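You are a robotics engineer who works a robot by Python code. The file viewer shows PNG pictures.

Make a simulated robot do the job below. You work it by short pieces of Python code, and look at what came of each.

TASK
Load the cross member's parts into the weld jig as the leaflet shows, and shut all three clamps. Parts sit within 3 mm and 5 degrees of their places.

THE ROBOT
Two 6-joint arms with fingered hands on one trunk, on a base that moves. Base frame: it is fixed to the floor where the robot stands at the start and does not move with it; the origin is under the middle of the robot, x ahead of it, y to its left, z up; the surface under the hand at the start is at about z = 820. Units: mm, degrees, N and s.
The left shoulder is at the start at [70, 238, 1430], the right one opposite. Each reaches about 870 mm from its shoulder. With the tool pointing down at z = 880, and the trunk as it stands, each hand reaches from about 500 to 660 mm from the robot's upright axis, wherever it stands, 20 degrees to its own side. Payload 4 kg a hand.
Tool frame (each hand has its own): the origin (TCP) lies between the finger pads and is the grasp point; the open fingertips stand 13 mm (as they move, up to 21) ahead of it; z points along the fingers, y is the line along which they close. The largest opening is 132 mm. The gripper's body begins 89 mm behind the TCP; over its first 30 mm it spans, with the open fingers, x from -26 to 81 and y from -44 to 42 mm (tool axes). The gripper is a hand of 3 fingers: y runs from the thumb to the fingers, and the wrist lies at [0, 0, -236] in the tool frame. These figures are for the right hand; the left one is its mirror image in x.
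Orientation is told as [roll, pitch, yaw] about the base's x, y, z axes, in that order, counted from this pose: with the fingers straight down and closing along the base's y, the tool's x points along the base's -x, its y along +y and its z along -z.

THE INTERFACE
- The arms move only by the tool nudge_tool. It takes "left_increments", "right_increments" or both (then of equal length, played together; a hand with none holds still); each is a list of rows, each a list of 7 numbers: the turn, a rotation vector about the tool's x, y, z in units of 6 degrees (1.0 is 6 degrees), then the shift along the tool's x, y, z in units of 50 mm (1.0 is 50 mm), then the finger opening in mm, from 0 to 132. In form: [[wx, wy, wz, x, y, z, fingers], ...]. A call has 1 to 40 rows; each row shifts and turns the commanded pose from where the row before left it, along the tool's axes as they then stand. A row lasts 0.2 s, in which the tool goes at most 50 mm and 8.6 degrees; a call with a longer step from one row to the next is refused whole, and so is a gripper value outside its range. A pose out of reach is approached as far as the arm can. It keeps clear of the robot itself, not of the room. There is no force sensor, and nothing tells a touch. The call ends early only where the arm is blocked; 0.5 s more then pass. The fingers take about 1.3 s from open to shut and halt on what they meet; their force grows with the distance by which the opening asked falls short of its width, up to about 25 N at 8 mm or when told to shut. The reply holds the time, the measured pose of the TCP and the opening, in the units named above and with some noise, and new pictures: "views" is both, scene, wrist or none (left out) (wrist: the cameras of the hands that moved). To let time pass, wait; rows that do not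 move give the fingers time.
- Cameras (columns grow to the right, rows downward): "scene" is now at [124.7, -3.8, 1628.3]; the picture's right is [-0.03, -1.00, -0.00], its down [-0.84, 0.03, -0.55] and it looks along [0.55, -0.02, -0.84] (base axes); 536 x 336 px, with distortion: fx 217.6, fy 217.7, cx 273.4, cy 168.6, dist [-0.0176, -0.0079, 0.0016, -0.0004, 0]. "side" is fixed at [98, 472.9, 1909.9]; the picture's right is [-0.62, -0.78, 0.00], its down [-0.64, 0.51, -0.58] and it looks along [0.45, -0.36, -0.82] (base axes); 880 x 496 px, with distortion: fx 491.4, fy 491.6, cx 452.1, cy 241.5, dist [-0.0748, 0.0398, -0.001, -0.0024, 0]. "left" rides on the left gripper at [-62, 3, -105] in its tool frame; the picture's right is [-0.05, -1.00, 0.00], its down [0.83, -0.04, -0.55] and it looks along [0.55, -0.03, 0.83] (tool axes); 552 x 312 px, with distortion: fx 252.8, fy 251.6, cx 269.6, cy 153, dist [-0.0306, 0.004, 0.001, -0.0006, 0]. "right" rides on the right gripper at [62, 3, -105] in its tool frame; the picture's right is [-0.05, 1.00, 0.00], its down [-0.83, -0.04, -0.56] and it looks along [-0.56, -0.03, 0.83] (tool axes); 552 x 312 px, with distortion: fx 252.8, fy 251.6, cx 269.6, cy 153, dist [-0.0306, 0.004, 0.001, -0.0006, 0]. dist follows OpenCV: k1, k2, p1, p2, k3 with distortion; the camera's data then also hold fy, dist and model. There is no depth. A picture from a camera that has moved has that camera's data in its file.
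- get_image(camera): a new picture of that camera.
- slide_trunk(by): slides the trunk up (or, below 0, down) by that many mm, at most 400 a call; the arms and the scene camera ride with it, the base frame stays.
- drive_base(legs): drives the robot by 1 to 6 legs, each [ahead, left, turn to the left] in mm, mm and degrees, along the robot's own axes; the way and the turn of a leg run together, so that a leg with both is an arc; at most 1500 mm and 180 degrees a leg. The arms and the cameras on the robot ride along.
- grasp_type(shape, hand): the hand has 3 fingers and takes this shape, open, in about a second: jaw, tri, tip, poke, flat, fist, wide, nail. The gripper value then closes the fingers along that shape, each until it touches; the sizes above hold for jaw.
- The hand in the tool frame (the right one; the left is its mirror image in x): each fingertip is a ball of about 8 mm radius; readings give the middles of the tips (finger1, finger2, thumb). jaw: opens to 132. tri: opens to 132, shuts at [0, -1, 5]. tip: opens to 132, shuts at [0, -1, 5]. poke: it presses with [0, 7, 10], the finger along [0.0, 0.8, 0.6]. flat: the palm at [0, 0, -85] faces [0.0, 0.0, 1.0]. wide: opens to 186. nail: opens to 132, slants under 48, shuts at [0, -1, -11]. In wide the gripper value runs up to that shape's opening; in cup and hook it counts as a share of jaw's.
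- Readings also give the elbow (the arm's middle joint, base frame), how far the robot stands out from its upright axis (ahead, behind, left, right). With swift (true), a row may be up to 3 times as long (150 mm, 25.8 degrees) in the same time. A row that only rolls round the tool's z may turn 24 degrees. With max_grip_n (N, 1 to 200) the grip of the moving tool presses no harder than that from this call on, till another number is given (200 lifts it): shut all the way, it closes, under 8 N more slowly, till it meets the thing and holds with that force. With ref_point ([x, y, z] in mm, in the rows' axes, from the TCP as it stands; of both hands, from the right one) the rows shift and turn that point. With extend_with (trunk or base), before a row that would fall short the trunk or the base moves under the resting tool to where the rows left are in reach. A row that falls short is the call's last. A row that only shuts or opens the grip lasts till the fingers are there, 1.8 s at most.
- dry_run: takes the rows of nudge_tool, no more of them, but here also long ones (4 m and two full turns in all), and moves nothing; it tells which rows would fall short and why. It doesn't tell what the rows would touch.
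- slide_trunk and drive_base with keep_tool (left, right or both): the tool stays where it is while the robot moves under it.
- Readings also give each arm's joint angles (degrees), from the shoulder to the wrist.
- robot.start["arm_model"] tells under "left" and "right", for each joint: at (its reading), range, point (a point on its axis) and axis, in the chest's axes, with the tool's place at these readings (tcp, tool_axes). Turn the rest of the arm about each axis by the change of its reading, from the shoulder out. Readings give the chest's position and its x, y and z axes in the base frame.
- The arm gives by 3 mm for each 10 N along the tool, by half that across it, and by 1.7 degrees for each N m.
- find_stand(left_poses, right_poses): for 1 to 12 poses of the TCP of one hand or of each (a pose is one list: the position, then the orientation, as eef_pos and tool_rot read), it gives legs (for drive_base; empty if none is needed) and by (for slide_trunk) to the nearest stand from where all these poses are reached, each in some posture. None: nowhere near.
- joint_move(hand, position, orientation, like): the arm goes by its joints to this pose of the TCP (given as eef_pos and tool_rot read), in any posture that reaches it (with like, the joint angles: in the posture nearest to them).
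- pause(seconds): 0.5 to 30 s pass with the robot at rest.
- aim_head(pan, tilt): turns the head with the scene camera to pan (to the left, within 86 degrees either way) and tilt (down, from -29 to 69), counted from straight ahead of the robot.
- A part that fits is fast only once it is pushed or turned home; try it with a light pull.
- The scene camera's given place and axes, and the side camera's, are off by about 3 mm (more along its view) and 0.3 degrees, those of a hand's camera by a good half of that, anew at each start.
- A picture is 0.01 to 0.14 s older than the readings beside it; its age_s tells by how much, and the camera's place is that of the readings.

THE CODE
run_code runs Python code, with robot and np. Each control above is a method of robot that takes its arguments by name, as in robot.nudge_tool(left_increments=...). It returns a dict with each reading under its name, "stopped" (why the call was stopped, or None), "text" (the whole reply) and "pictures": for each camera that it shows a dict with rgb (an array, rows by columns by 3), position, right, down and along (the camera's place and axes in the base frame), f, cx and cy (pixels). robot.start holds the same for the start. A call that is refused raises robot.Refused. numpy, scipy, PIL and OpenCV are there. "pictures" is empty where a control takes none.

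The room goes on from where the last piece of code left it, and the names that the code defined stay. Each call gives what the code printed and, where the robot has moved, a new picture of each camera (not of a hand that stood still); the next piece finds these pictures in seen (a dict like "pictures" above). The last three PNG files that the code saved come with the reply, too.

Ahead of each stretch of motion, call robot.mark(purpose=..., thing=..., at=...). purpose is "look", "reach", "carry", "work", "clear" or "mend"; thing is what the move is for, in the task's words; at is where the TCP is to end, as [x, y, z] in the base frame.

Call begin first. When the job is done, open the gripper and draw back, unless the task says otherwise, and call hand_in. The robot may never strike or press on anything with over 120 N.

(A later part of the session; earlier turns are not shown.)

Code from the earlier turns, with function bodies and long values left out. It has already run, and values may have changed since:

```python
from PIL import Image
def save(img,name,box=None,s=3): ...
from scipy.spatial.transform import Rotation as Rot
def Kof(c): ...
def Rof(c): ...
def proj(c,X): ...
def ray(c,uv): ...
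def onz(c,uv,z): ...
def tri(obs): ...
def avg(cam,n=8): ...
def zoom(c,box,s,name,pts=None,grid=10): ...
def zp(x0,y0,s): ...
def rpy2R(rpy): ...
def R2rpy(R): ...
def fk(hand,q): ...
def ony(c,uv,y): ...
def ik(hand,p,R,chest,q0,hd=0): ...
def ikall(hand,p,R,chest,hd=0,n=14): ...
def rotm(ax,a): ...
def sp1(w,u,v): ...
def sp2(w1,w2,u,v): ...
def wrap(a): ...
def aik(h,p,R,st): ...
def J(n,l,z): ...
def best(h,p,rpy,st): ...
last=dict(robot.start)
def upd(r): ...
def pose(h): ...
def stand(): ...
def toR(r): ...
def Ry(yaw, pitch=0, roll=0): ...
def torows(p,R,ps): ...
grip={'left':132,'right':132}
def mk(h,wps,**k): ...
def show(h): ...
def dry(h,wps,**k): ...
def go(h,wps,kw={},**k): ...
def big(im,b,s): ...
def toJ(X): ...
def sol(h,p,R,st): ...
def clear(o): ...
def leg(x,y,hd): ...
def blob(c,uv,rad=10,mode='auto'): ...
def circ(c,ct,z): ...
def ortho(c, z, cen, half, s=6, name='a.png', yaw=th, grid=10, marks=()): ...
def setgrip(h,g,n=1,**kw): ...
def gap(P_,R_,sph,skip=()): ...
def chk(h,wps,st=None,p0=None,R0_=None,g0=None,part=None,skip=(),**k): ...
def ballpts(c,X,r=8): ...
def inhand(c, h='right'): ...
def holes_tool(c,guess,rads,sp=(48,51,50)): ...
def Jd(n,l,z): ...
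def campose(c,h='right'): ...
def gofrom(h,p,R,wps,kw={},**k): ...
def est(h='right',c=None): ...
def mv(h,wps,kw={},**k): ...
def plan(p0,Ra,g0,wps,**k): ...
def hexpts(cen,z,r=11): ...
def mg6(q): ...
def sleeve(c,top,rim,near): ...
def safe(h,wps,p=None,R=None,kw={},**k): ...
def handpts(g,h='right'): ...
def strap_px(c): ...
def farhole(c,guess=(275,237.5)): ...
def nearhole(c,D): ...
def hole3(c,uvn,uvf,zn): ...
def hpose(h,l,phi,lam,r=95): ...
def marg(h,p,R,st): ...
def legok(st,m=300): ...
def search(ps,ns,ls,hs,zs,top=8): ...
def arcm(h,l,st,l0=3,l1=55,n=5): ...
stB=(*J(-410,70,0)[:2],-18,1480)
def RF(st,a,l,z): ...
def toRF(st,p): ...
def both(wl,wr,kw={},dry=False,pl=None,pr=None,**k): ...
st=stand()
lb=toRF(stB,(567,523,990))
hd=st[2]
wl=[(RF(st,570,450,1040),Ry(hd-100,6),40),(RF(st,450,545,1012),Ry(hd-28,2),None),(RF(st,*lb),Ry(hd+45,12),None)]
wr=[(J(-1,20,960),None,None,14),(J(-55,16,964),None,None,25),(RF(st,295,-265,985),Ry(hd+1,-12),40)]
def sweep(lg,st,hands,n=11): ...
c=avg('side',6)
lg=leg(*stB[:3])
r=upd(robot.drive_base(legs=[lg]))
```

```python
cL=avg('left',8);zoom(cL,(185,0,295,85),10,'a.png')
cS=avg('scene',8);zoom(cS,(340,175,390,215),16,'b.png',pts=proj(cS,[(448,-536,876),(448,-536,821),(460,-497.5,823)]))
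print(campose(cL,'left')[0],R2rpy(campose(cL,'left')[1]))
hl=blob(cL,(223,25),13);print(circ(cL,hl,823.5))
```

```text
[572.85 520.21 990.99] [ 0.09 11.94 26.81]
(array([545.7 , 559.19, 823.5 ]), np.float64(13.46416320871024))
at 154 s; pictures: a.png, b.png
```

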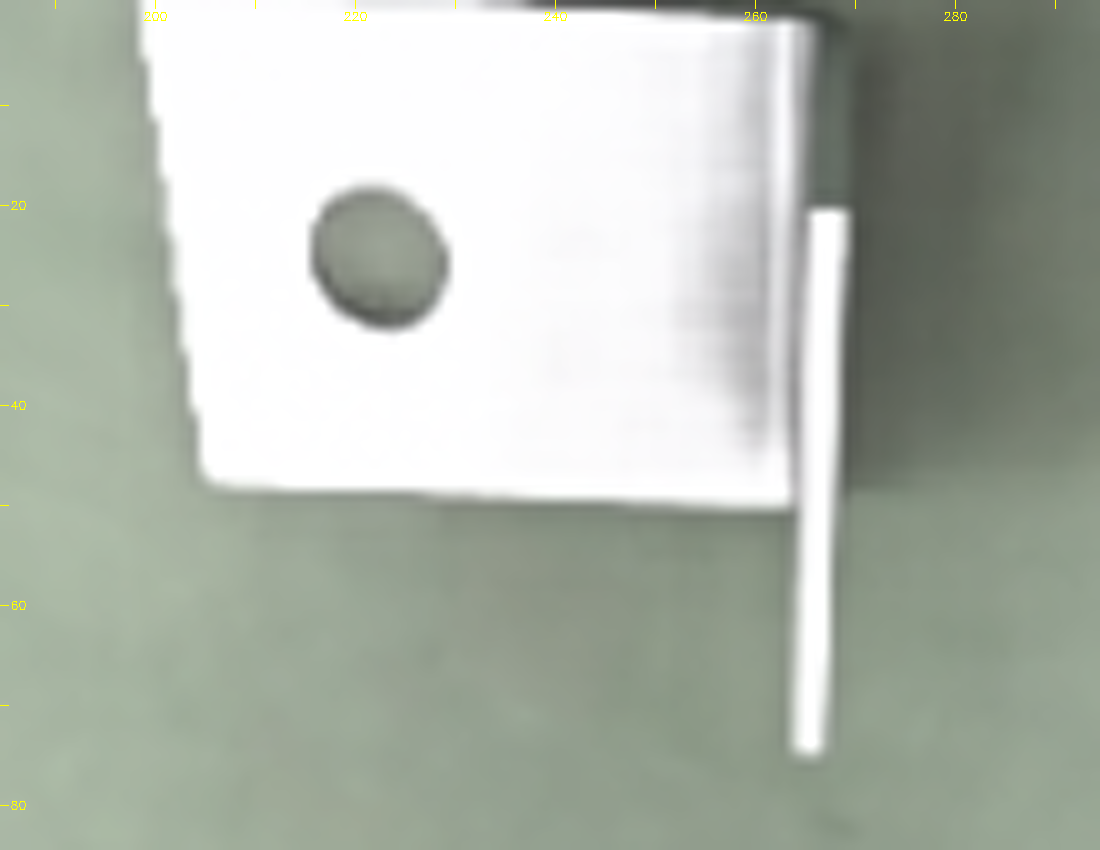

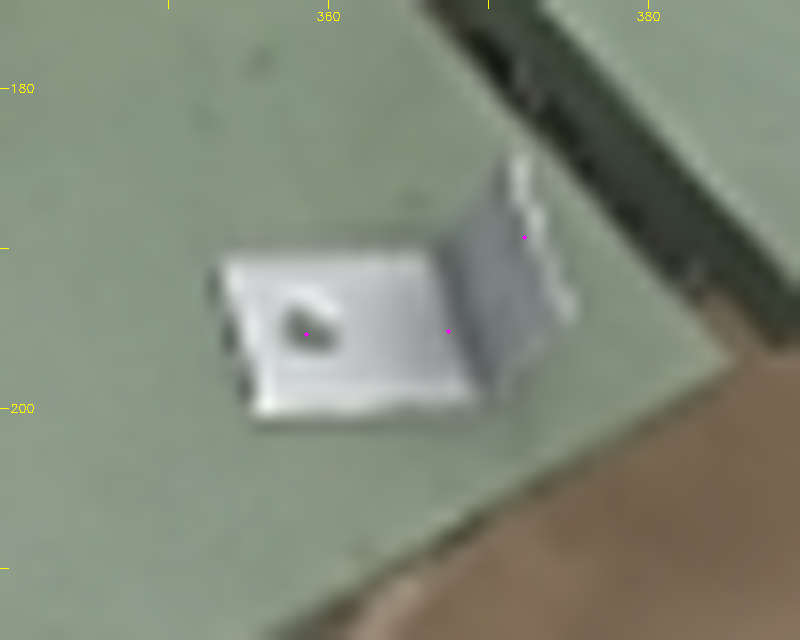

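```python
z_=zp(185,0,10)
foot=onz(cL,[z_(205,484),z_(795,510),z_(815,20),z_(139,0)],823.5);print(foot)
for zt in(872,876,880):
    top=onz(cL,[z_(829,209),z_(808,757)],zt);d=top[0]-top[1];print(zt,top.mean(0),np.linalg.norm(d),np.degrees(np.arctan2(d[1],d[0])))
d=foot[0]-foot[1];print(np.degrees(np.arctan2(d[1],d[0])),np.linalg.norm(d));d=foot[2]-foot[1];print(np.degrees(np.arctan2(d[1],d[0])),np.linalg.norm(d),(foot[2]+foot[1])/2)
z_=zp(340,175,16)
f2=onz(cS,[z_(220,256),z_(432,250),z_(484,404),z_(256,414)],823.5);print(f2,onz(cS,[z_(310,324)],823.5),onz(cS,[z_(517,152),z_(568,316)],876))
d=f2[0]-f2[1]+f2[3]-f2[2];print(np.degrees(np.arctan2(d[1],d[0])))
```

```text
[[516.27 566.42 823.5 ]
 [543.95 512.34 823.5 ]
 [584.97 532.73 823.5 ]
 [556.18 586.89 823.5 ]]
872 [564.44 519.92 872.  ] 46.719931459203934 26.91336326455573
876 [565.99 520.69 876.  ] 45.825342058357485 26.913363264555667
880 [567.53 521.45 880.  ] 44.93075265751106 26.913363264555667
117.11020239884331 60.753593775089904
26.426674254449416 45.80240672769254 [564.46 522.53 823.5 ]
[[ 489.03 -487.72  823.5 ]
 [ 470.17 -544.22  823.5 ]
 [ 425.32 -531.11  823.5 ]
 [ 444.28 -471.4   823.5 ]] [[ 462.37 -499.82  823.5 ]] [[ 470.35 -548.73  876.  ]
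 [ 424.73 -533.27  876.  ]]
71.97224149437469
at 154 s; pictures: none, as the robot has not moved
```

```python
RL=Ry(26.9,12);RR=Ry(-17.6,-12)
gL=np.array([565.5,520.6,858.])-4.5*RL[:,2];gR=np.array([447.8,-538,858.])-4.5*RR[:,2]
wl=[(gL+[0,0,45],RL,34),(gL,None,None,16)]
wr=[(gR+[-6,8,75],RR,36),(gR+[0,0,35],None,None,28),(gR,None,None,16)]
robot.mark(purpose='reach',thing='L-brackets',at=[float(x) for x in gL])
both(wl,wr)
cL=avg('left',6);cR=avg('right',6);zoom(cL,(120,40,420,260),4,'a.png',grid=20);zoom(cR,(130,40,430,260),4,'b.png',grid=20)
```

```text
rows {'left': 7, 'right': 13}
left [567.2 519.5 862.1] [-0.1 11.9 26.7] w 33.1 q [ 11.5  43.3   0.   35.8  50.7 -74.2  95.6] chest [  82.3   36.8 1478.8] t 156.8
  J [137.54 482.34 862.1 ] aim [136.89 483.96 862.4 ]
right [ 447.6 -537.8  862.2] [ -0.1 -12.1 -17.5] w 36.3 q [  18.1   21.5    0.    53.9   24.5  -62.5 -105. ] chest [  82.3   36.8 1478.8] t 156.8
  J [-120.84 -549.86  862.2 ] aim [-121.52 -549.69  862.4 ]
at 157 s; pictures: scene, right, left, side, a.png, b.png
```

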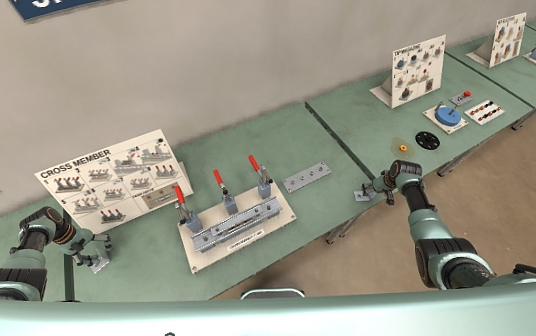

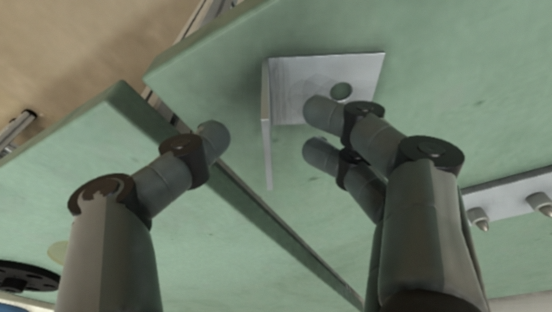

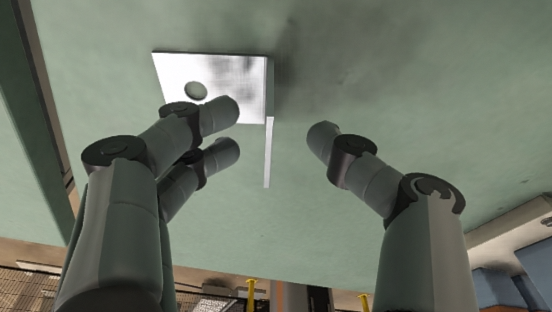

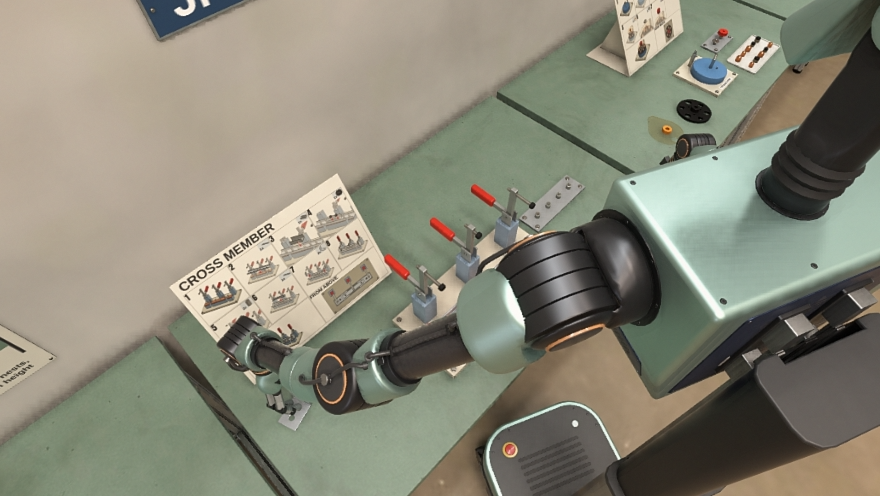

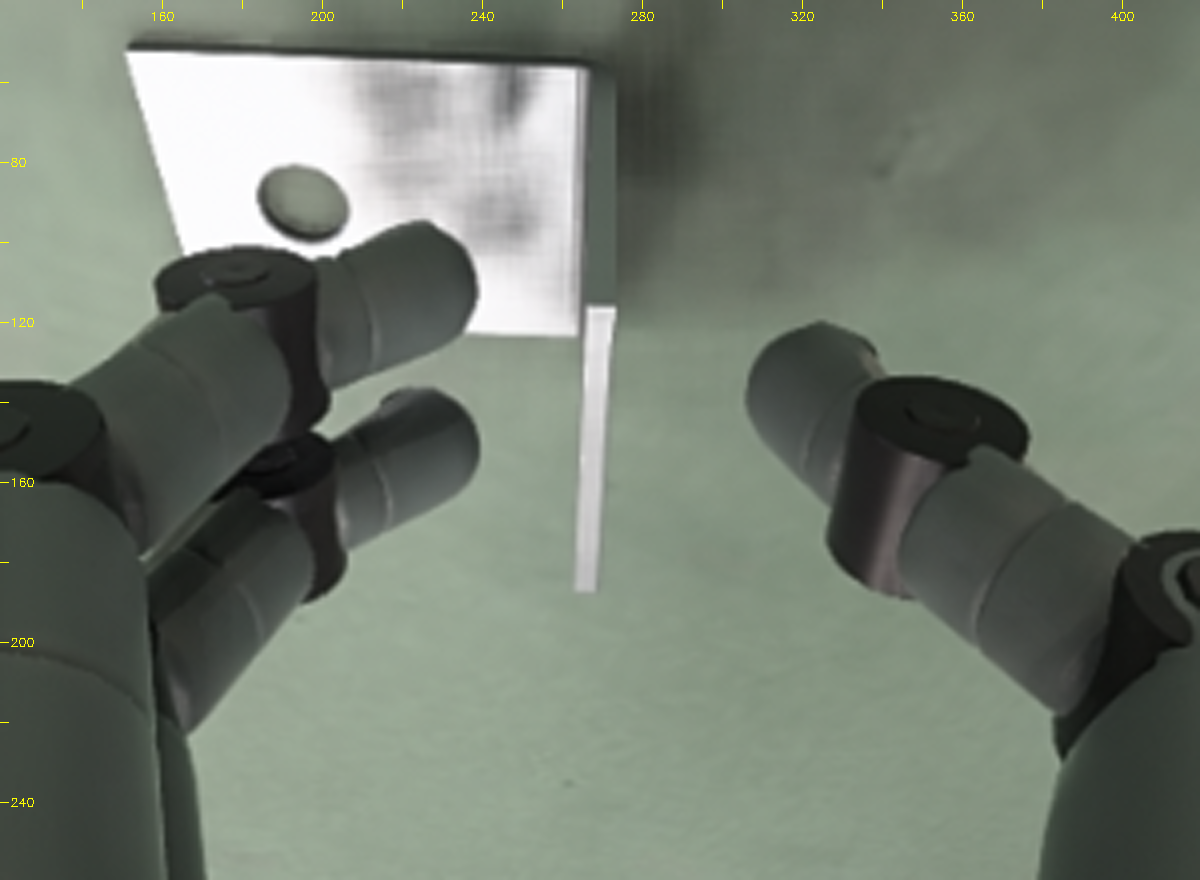

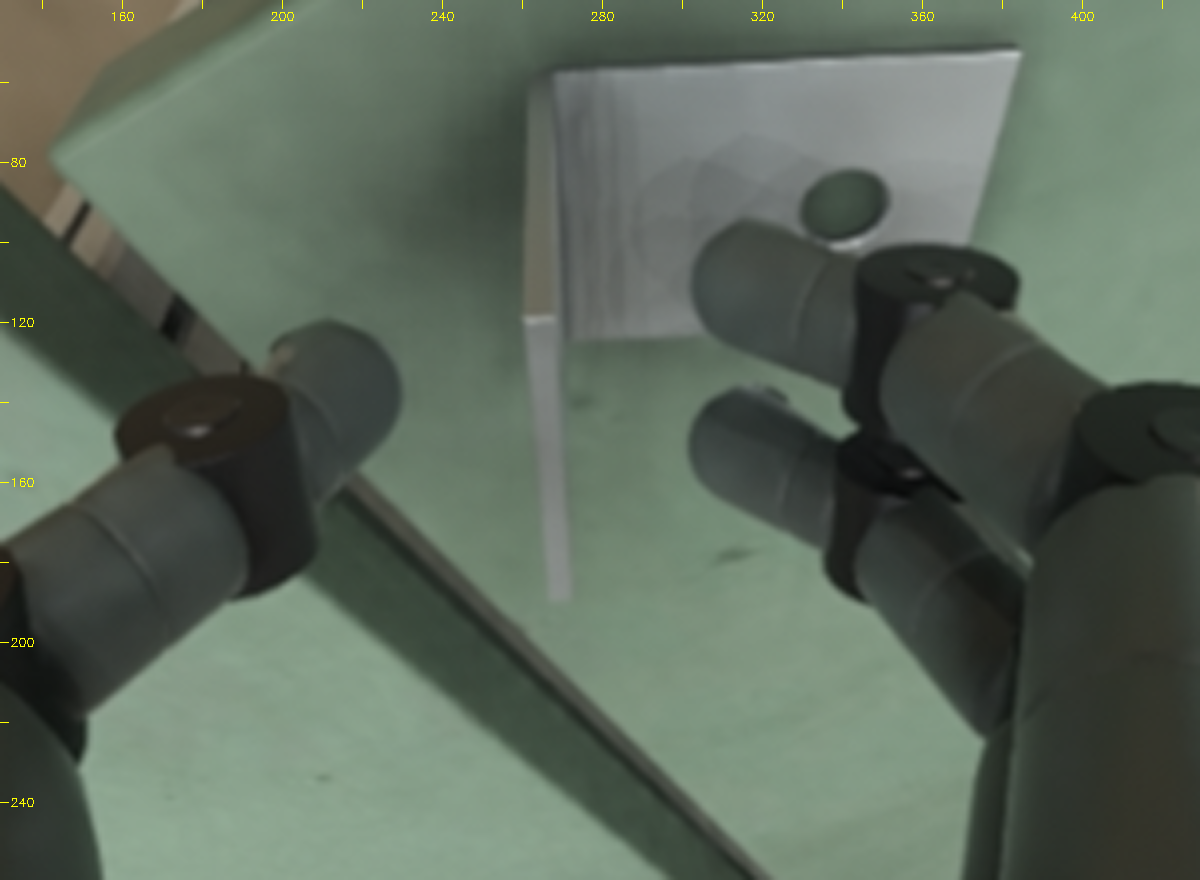

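```python
zl=zp(120,40,4);zr=zp(130,40,4)
OB={'left':(cL,[zl(601,307),zl(585,592),zl(126,51),zl(585,67),zl(577,335),zl(303,202)]),'right':(cR,[zr(540,317),zr(560,601),zr(1021,51),zr(556,72),zr(570,341),zr(845,206)])}
for h,(c,u) in OB.items():
    p,R=campose(c,h);Rv=Ry(R2rpy(R)[2]);X=np.r_[onz(c,u[:2],875.5),onz(c,u[2:],823.5)]
    print(h,p,R2rpy(R));print((X-p)@Rv)
r=upd(robot.nudge_tool(left_increments=[[0]*7],right_increments=[[0]*7],max_grip_n=200));grip['left']=grip['right']=0
show('left');show('right');print(last['left_fingertips'],last['right_fingertips'])
cL1=avg('left',6);cR1=avg('right',6);zoom(cL1,(120,40,420,260),4,'a.png',grid=20);zoom(cR1,(130,40,430,260),4,'b.png',grid=20)
```

```text
left [567.18 521.44 861.32] [-0.02 11.74 26.76]
[[-24.46   0.83 -14.18]
 [ 19.97   0.63 -14.18]
 [-23.34  62.99  37.82]
 [-24.02   3.34  37.82]
 [ 20.83   2.92  37.82]
 [ -1.7   43.38  37.82]]
right [ 447.41 -539.26  862.29] [ -0.01 -12.07 -17.6 ]
[[ 22.8   -1.19 -13.21]
 [-23.2   -1.6  -13.21]
 [ 22.77  61.64  38.79]
 [ 22.85   0.7   38.79]
 [-23.1    0.53  38.79]
 [  0.23  41.9   38.79]]
left [567.5 519.3 861.9] [ 0.  11.9 26.7] w 0.0 q [ 11.5  43.3   0.   35.8  50.6 -74.2  95.7] chest [  82.5   36.7 1478.8] t 159.2
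right [ 448.3 -538.8  861.5] [ -0.1 -12.1 -17.5] w 0.3 q [  18.2   21.5    0.    53.6   24.6  -62.3 -105.1] chest [  82.5   36.7 1478.8] t 159.2
[[-11.4, 6.1, 5.5], [11.6, 4.4, 5.0], [0.7, -7.8, 2.9]] [[12.0, 4.8, 5.0], [-11.6, 4.8, 5.8], [0.7, -9.3, 3.5]]
at 159 s; pictures: scene, right, left, side, a.png, b.png
```

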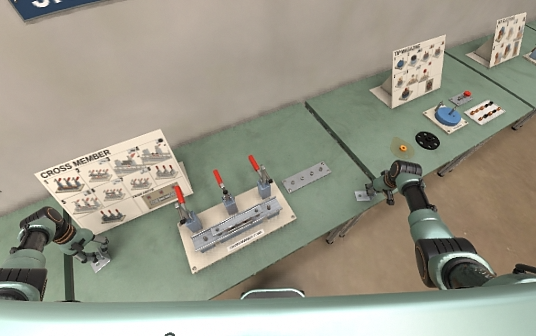

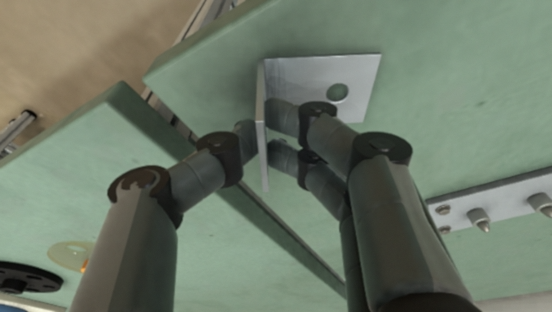

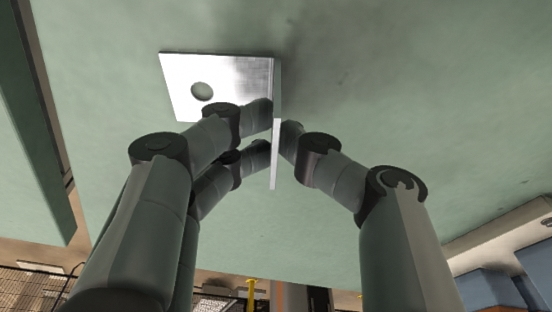

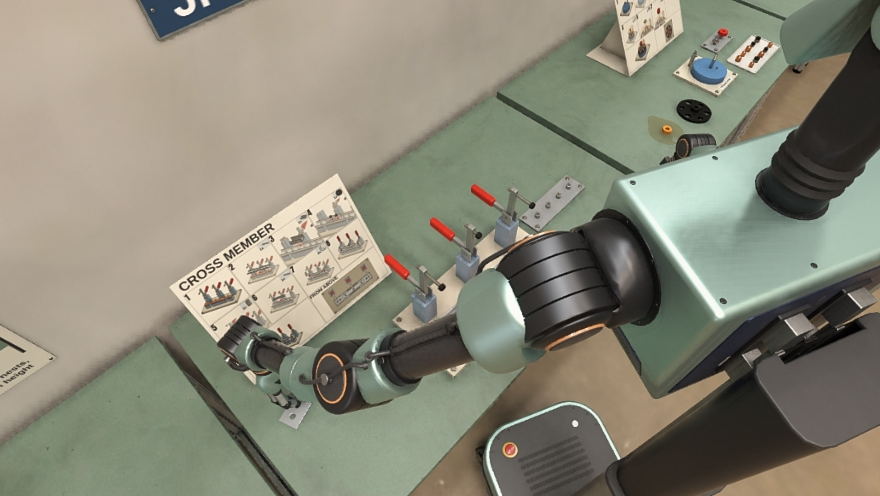

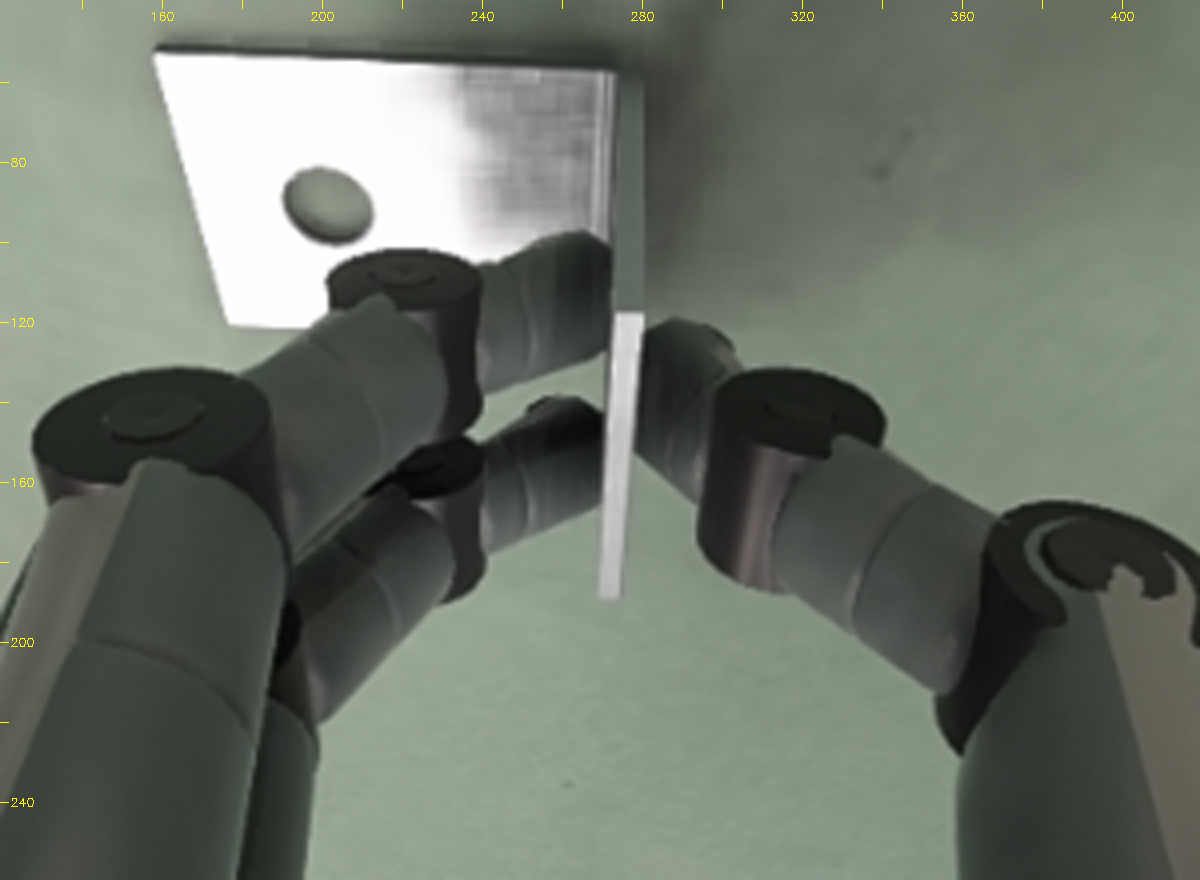

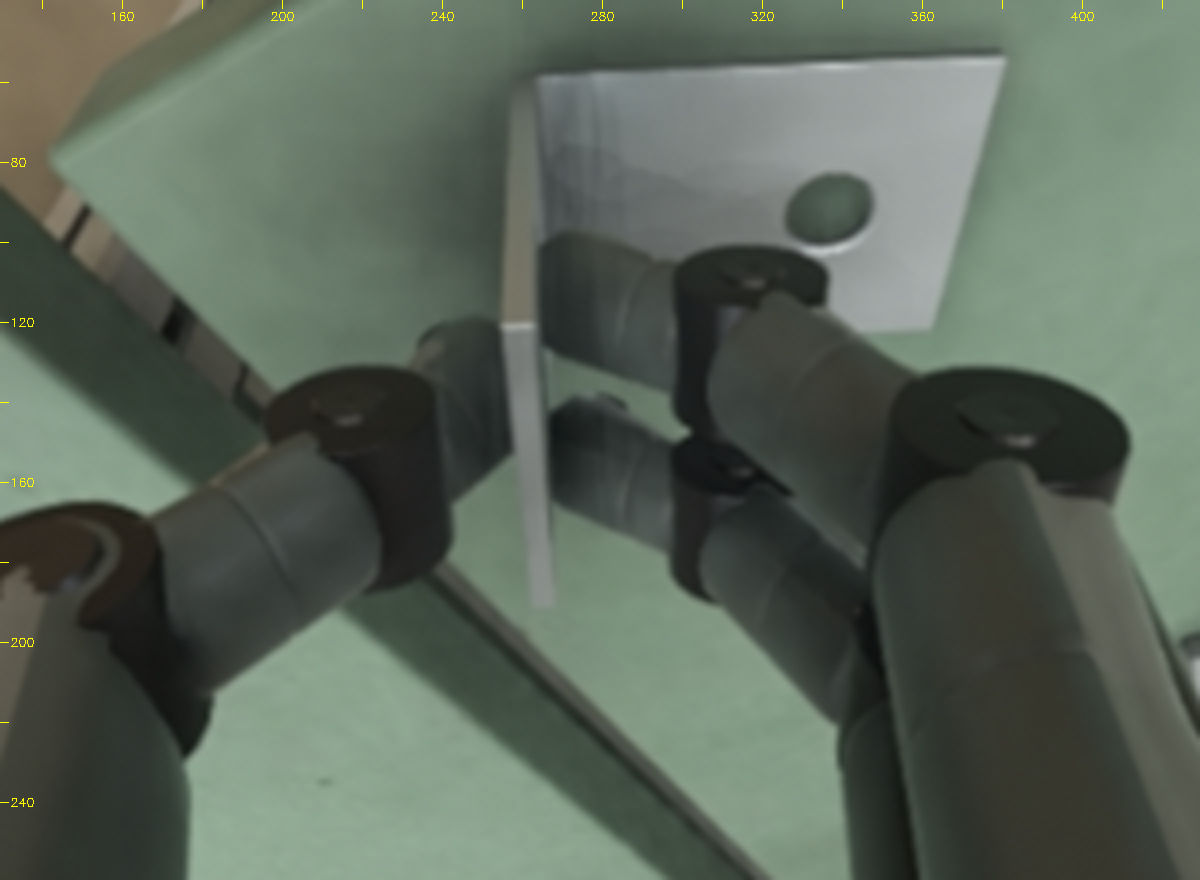

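```python
robot.mark(purpose='carry',thing='L-brackets',at=[float(x) for x in J(0,168,968)])
pl=est('left');pr=est('right')
both([(pl[0]+[0,0,34],None,None,18)],[(pr[0]+[0,0,34],None,None,18)],pl=pl,pr=pr)
cL2=avg('left',6);cR2=avg('right',6);zoom(cL2,(120,40,420,260),4,'a.png',grid=20);zoom(cR2,(130,40,430,260),4,'b.png',grid=20)
```

```text
rows {'left': 3, 'right': 3}
left [567.3 519.  896.4] [-0.1 11.9 26.6] w 0.0 q [  3.8  47.9   0.   49.1  56.3 -78.6 102.3] chest [  82.7   36.8 1478.8] t 160.8
  J [137.58 481.83 896.4 ] aim [137.92 483.05 895.5 ]
right [ 445.1 -538.3  898.2] [ -0.2 -12.1 -17.5] w 0.0 q [  15.3   23.6    0.    63.8   25.5  -69.1 -101.8] chest [  82.7   36.8 1478.8] t 160.8
  J [-123.39 -550.02  898.2 ] aim [-120.78 -550.85  895.25]
at 161 s; pictures: scene, right, left, side, a.png, b.png
```

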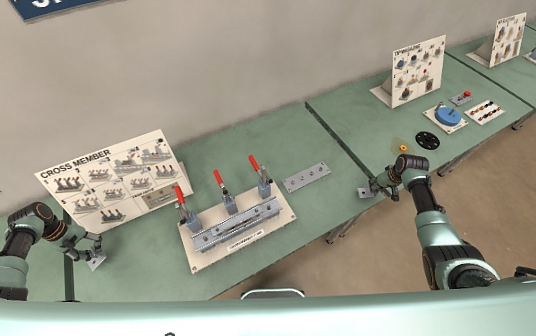

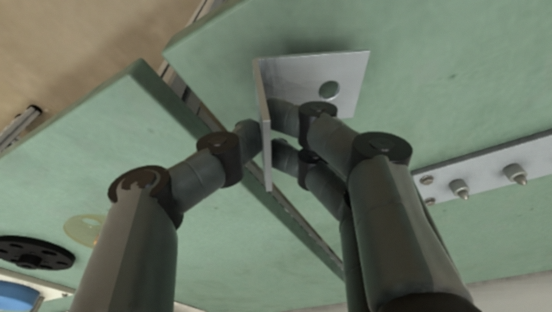

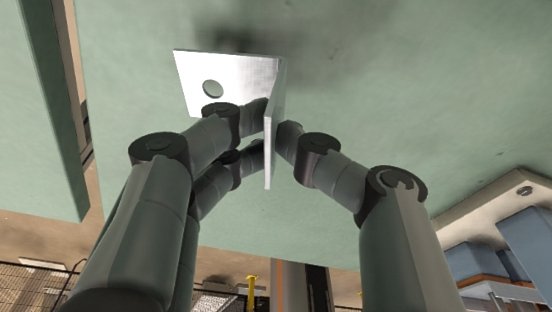

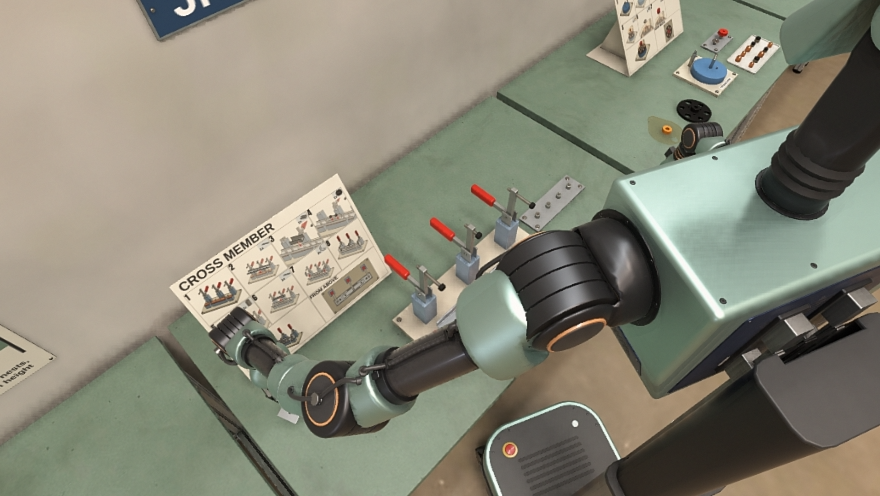

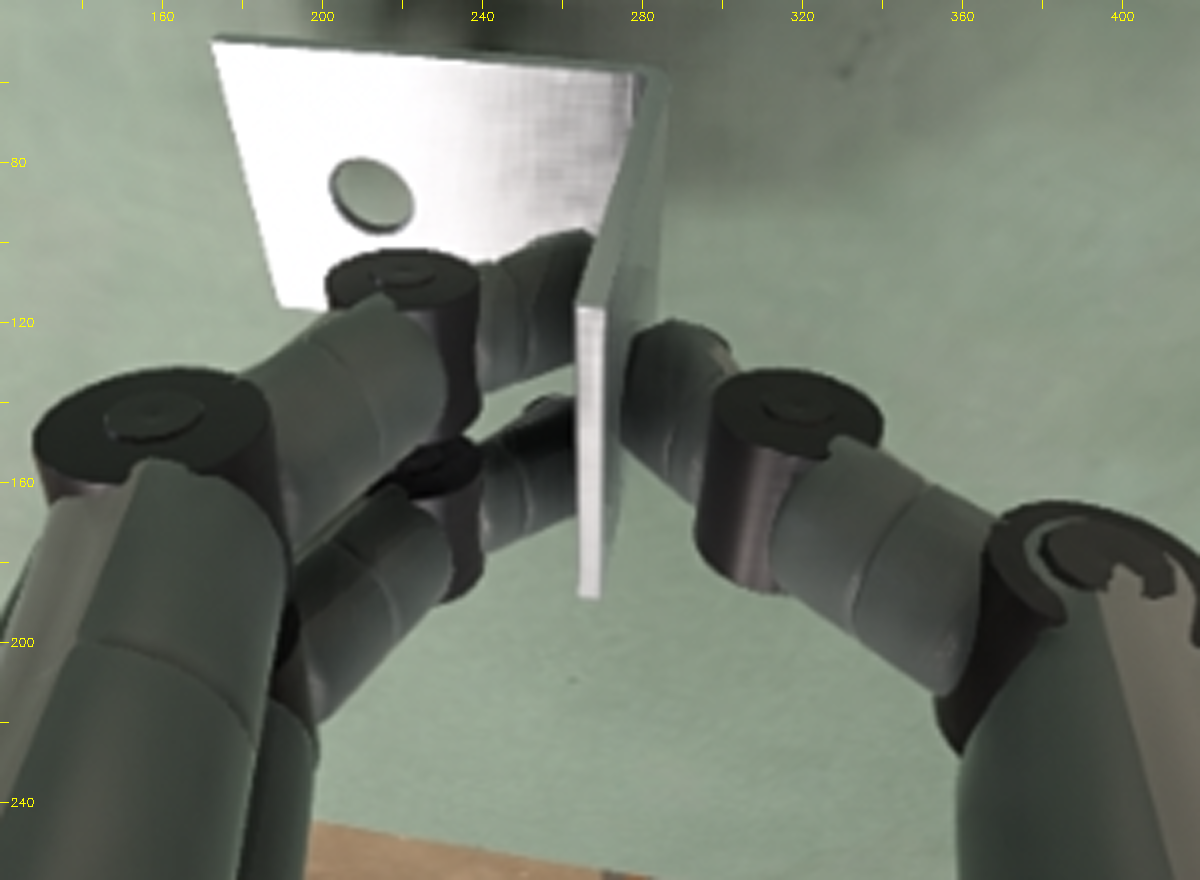

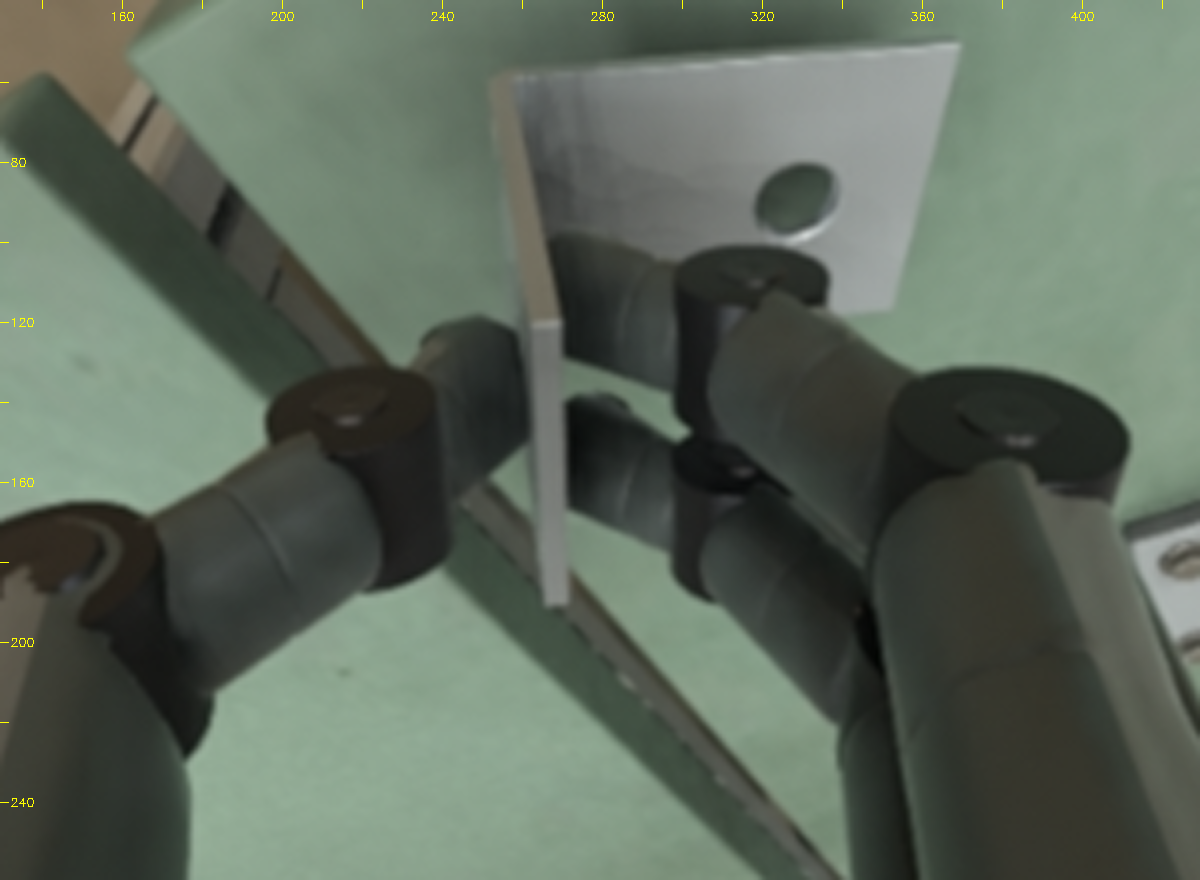

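```python
from scipy.optimize import least_squares
# bracket frame: x to the hand camera's side (sign s), y to the foot, z down ; origin under the upright's mid-plane
def bmodel(h,H=55,L=62.7,yh=42.9):
    s=1 if h=='right' else -1
    return np.array([(s*23,0,-H),(-s*23,0,-H),(s*23,L,-3),(-s*23,L,-3),(s*23,1.5,-3),(0,yh,-3)],float)
def bfit(h,c,u,**k):
    M=bmodel(h,**k);ci=inhand(c,h);idx=[i for i,x in enumerate(u) if x is not None];U=np.array([u[i] for i in idx])
    R0_=rotm((0,1,0),np.radians(12 if h=='right' else -12))
    f=lambda x:(proj(ci,M[idx]@(Rot.from_rotvec(x[:3]).as_matrix()@R0_).T+x[3:])-U).ravel()
    s=least_squares(f,[0,0,0,*(R0_@[0,-1,41])]);Rb=Rot.from_rotvec(s.x[:3]).as_matrix()@R0_
    return Rb,s.x[3:],s.fun.round(1)
U1={'left':(cL1,[zl(629,312),zl(609,599),zl(154,52),zl(229,323),zl(615,72),zl(328,204)]),'right':(cR1,[zr(518,324),zr(542,607),zr(1005,56),zr(932,328),zr(537,77),zr(830,212)])}
U2={'left':(cL2,[zl(591,307),zl(589,598),zl(212,41),zl(280,307),zl(642,74),zl(372,195)]),'right':(cR2,[zr(546,321),zr(556,605),zr(960,43),zr(893,309),zr(514,76),zr(796,203)])}
IH={}
for h in('left','right'):
    for U in(U1,U2):
        c,u=U[h];Rb,tb,res=bfit(h,c,u);p,R=campose(c,h)
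        print(h,'rpy',R2rpy(R@Rb),'org',p+R@tb,'t',tb,'hole',Rb@[0,42.9,0]+tb,res)
    IH[h]=(Rb,tb)
```

```text
left rpy [-0.44 -0.33 27.25] org [568.72 518.98 818.67] t [-8.75 -2.59 41.52] hole [-8.47 40.31 41.94] [ 0.   0.2 -0.4 -0.5 -0.2 -0.3 -0.   0.2  0.5 -0.4  0.2  0.8]
left rpy [-8.78  0.55 29.03] org [569.76 515.47 852.84] t [-8.35 -7.51 41.18] hole [-7.98 34.85 47.95] [-0.2 -0.   0.1 -0.4 -0.3  0.  -0.  -0.3  0.8  0.  -0.3  0.7]
right rpy [  0.25   0.28 -17.87] org [ 446.36 -541.91  819.94] t [ 8.48 -3.4  40.18] hole [ 8.31 39.5  40.14] [-0.3  0.1  0.7 -0.2  0.2 -0.1 -0.2  0.4 -0.  -0.3 -0.2  0.2]
right rpy [ -6.36   0.24 -18.93] org [ 444.74 -546.14  856.9 ] t [ 8.57 -7.35 40.05] hole [ 8.49 35.28 44.89] [-0.2  0.   0.4 -0.2  0.3  0.1 -0.4  0.4 -0.2 -0.   0.1 -0.4]
at 161 s; pictures: none, as the robot has not moved
```

```python
def bpose(h,n,l,z,dyaw=0,roll=0,yh=42.9):
    # hand pose that puts the hole's lower mouth at J(n,l,z) with the bracket level
    Rb,tb=IH[h];Rw=Ry((187.6 if h=='left' else 7.6)+dyaw,0,roll);R=Rw@Rb.T
    return J(n,l,z)-R@(Rb@[0,yh,0]+tb),R
def bpts(h):
    Rb,tb=IH[h];M=np.array([(x,y,z) for x in(-23,0,23) for y,z in((62.7,0),(30,0),(-1.5,0),(0,-55))],float);return np.c_[M@Rb.T+tb,np.zeros(len(M))]
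ph,Rh=bpose('left',-2,160,928);print(toJ(ph),R2rpy(Rh))
wl=[(J(125,470,945),Ry(12,10,0),None),(J(40,370,965),Ry(-70,4,0),None),(J(-12,265,972),Ry(-135,10,3),None),(ph,Rh,None)]
chk('left',wl,part=bpts('left'))
print(sol('left',*bpose('left',0,125,893.5),stand())[0].round(),gap(*bpose('left',0,125,893.5),handpts(0,'left')),gap(*bpose('left',0,125,925),handpts(0,'left')),R2rpy(Ry(-172.4,12,8)))
```

```text
[ -2.18 201.91 970.67] [   8.98   11.51 -172.9 ]
[136. 480. 903.] (35, 354) (267, 'post0') (294, 'post0')
[132. 476. 919.] (35, 356) (262, 'post0') (292, 'post0')
[124. 468. 939.] (35, 352) (253, 'handle0') (286, 'post0')
[117. 460. 946.] (36, 342) (245, 'handle0') (281, 'post0')
[109. 451. 949.] (37, 330) (236, 'handle0') (269, 'post0')
[101. 442. 951.] (38, 317) (227, 'handle0') (255, 'post0')
[ 93. 432. 953.] (39, 305) (221, 'handle0') (242, 'post0')
[ 84. 422. 955.] (40, 294) (211, 'pad0') (230, 'post0')
[ 76. 412. 957.] (40, 284) (190, 'pad0') (218, 'post0')
[ 68. 403. 958.] (37, 276) (170, 'pad0') (206, 'post0')
[ 60. 393. 960.] (35, 268) (154, 'pad0') (195, 'post0')
[ 52. 383. 962.] (33, 262) (139, 'pad0') (184, 'post0')
[ 44. 372. 964.] (32, 256) (126, 'pad0') (175, 'chan')
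[ 37. 361. 965.] (32, 248) (112, 'pad0') (163, 'chan')
[ 30. 348. 966.] (30, 238) (97, 'pad0') (152, 'post0')
[ 23. 336. 967.] (28, 229) (84, 'pad0') (133, 'post0')
[ 17. 323. 968.] (26, 219) (75, 'pad0') (114, 'post0')
[ 10. 310. 969.] (24, 211) (72, 'pad0') (97, 'post0')
[  4. 297. 970.] (22, 205) (74, 'pad0') (80, 'chan')
[ -2. 284. 971.] (21, 200) (73, 'pad0') (63, 'chan')
[ -6. 271. 971.] (19, 196) (60, 'pad0') (48, 'chan')
[ -8. 258. 972.] (18, 196) (51, 'pad0') (34, 'chan')
[ -9. 247. 972.] (17, 199) (45, 'pad0') (22, 'chan')
[ -7. 235. 971.] (17, 201) (35, 'pad0') (16, 'chan')
[ -5. 222. 971.] (17, 202) (25, 'pad0') (17, 'chan')
[ -4. 212. 971.] (17, 201) (19, 'pad0') (19, 'chan')
[ -3. 205. 971.] (18, 200) (17, 'pad0') (16, 'pin125')
[ -2. 202. 971.] (18, 200) (16, 'pad0') (14, 'pin125')
[-27.  12.   0. 119.  13. -77. -60.] (15, 'chan') (12, 'pad0') [  -8.    12.  -172.4]
at 161 s; pictures: none, as the robot has not moved
```

```python
wl=[(J(125,470,945),Ry(12,10,0),None),(J(40,370,965),Ry(-70,4,-2),None),(J(-12,265,972),Ry(-135,10,-6),None),(ph,Rh,None)]
robot.mark(purpose='carry',thing='left L-bracket',at=[float(x) for x in bpose('left',0,125,893.5)[0]])
safe('left',wl)
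c=avg('left',8);cL3=c;zoom(c,(100,0,400,220),4,'a.png',grid=20,pts=proj(c,[J(0,125,919),J(0,125,893.5),J(0,75,940),J(26,170,907),J(-26,170,907)]))
```

```text
left [467.2 222.2 972.1] [   8.7   11.3 -172.8] w 0.0 q [-32.1  27.5   0.  126.4  22.1 -76.7 -49.3] chest [  82.1   35.9 1479.5] t 167.5
  rows 28 J [ -0.9  200.87 972.1 ] aim [ -2.18 201.91 970.67]
at 168 s; pictures: scene, left, side, a.png
```

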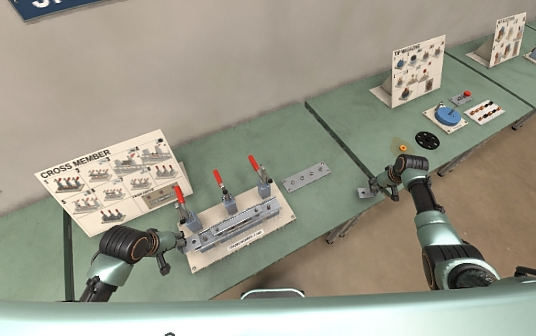

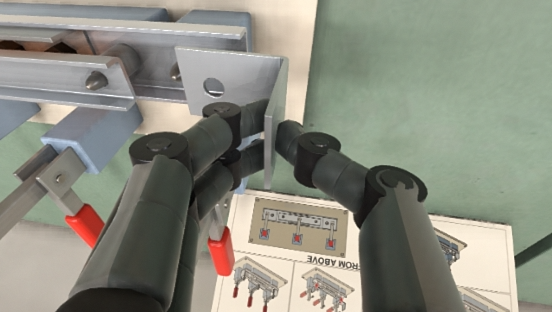

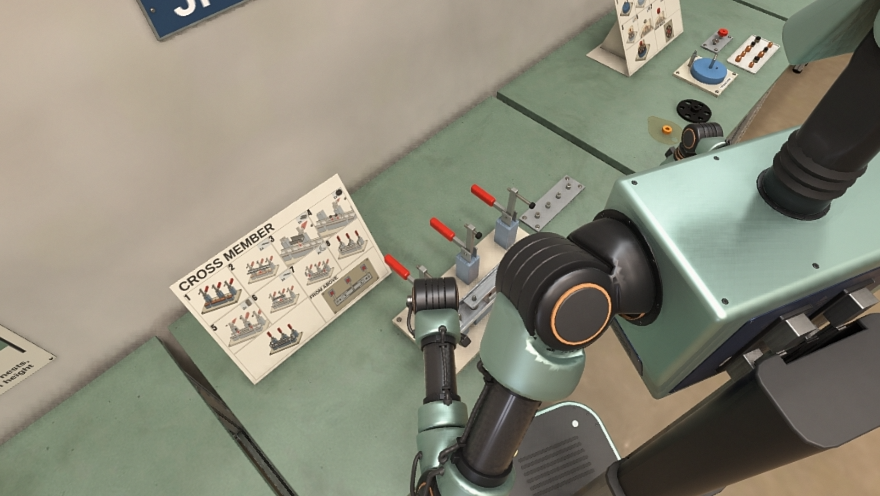

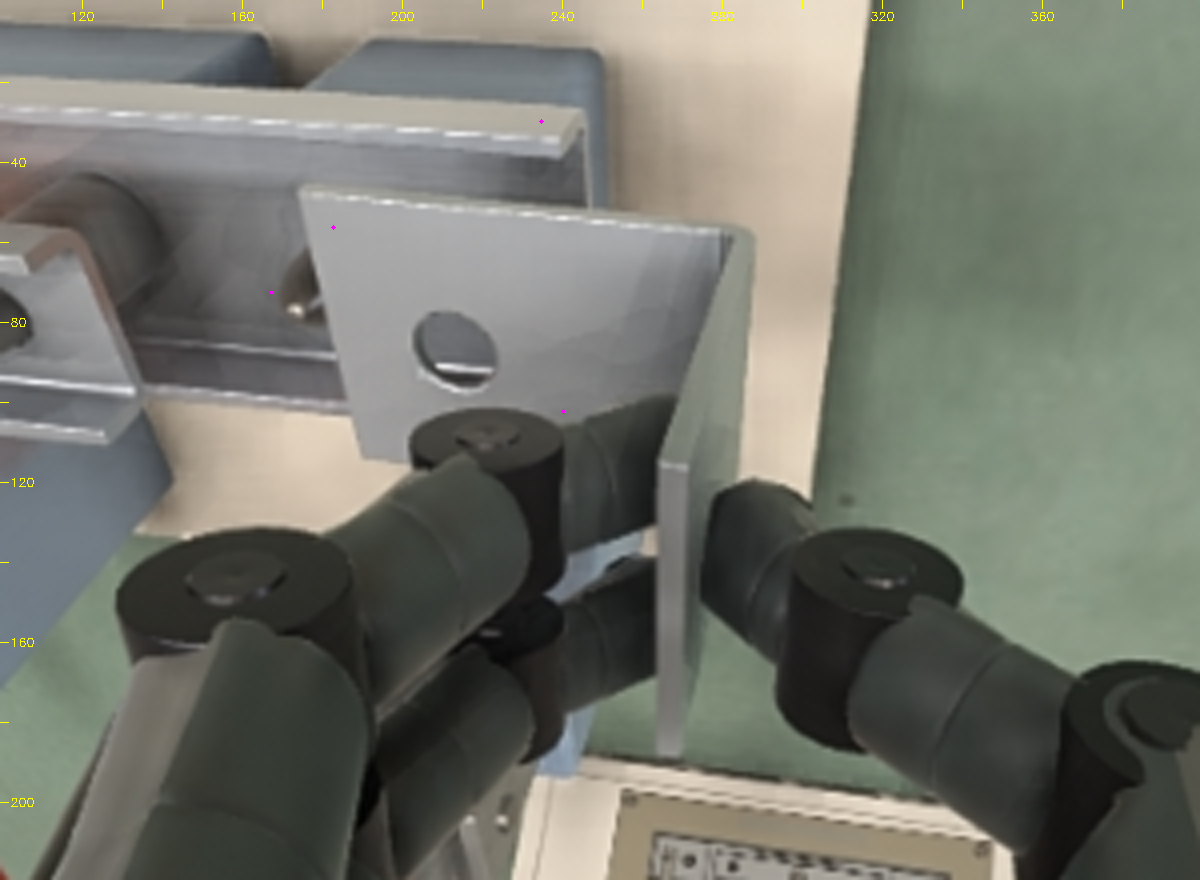

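```python
zoom(c,(70,10,210,120),8,'a.png',grid=10);zoom(c,(165,20,295,130),9,'b.png',grid=10)
Image.fromarray(big(c['rgb'],(235,190,365,270),9)[::-1,::-1]).save('c.png')
print(toJ(campose(c,'left')[0]),R2rpy(campose(c,'left')[1]),toJ(c['position']))
```

```text
[  0.76 201.98 972.11] [   8.79   11.35 -172.73] [ -80.46  215.52 1062.1 ]
at 168 s; pictures: a.png, b.png, c.png
```

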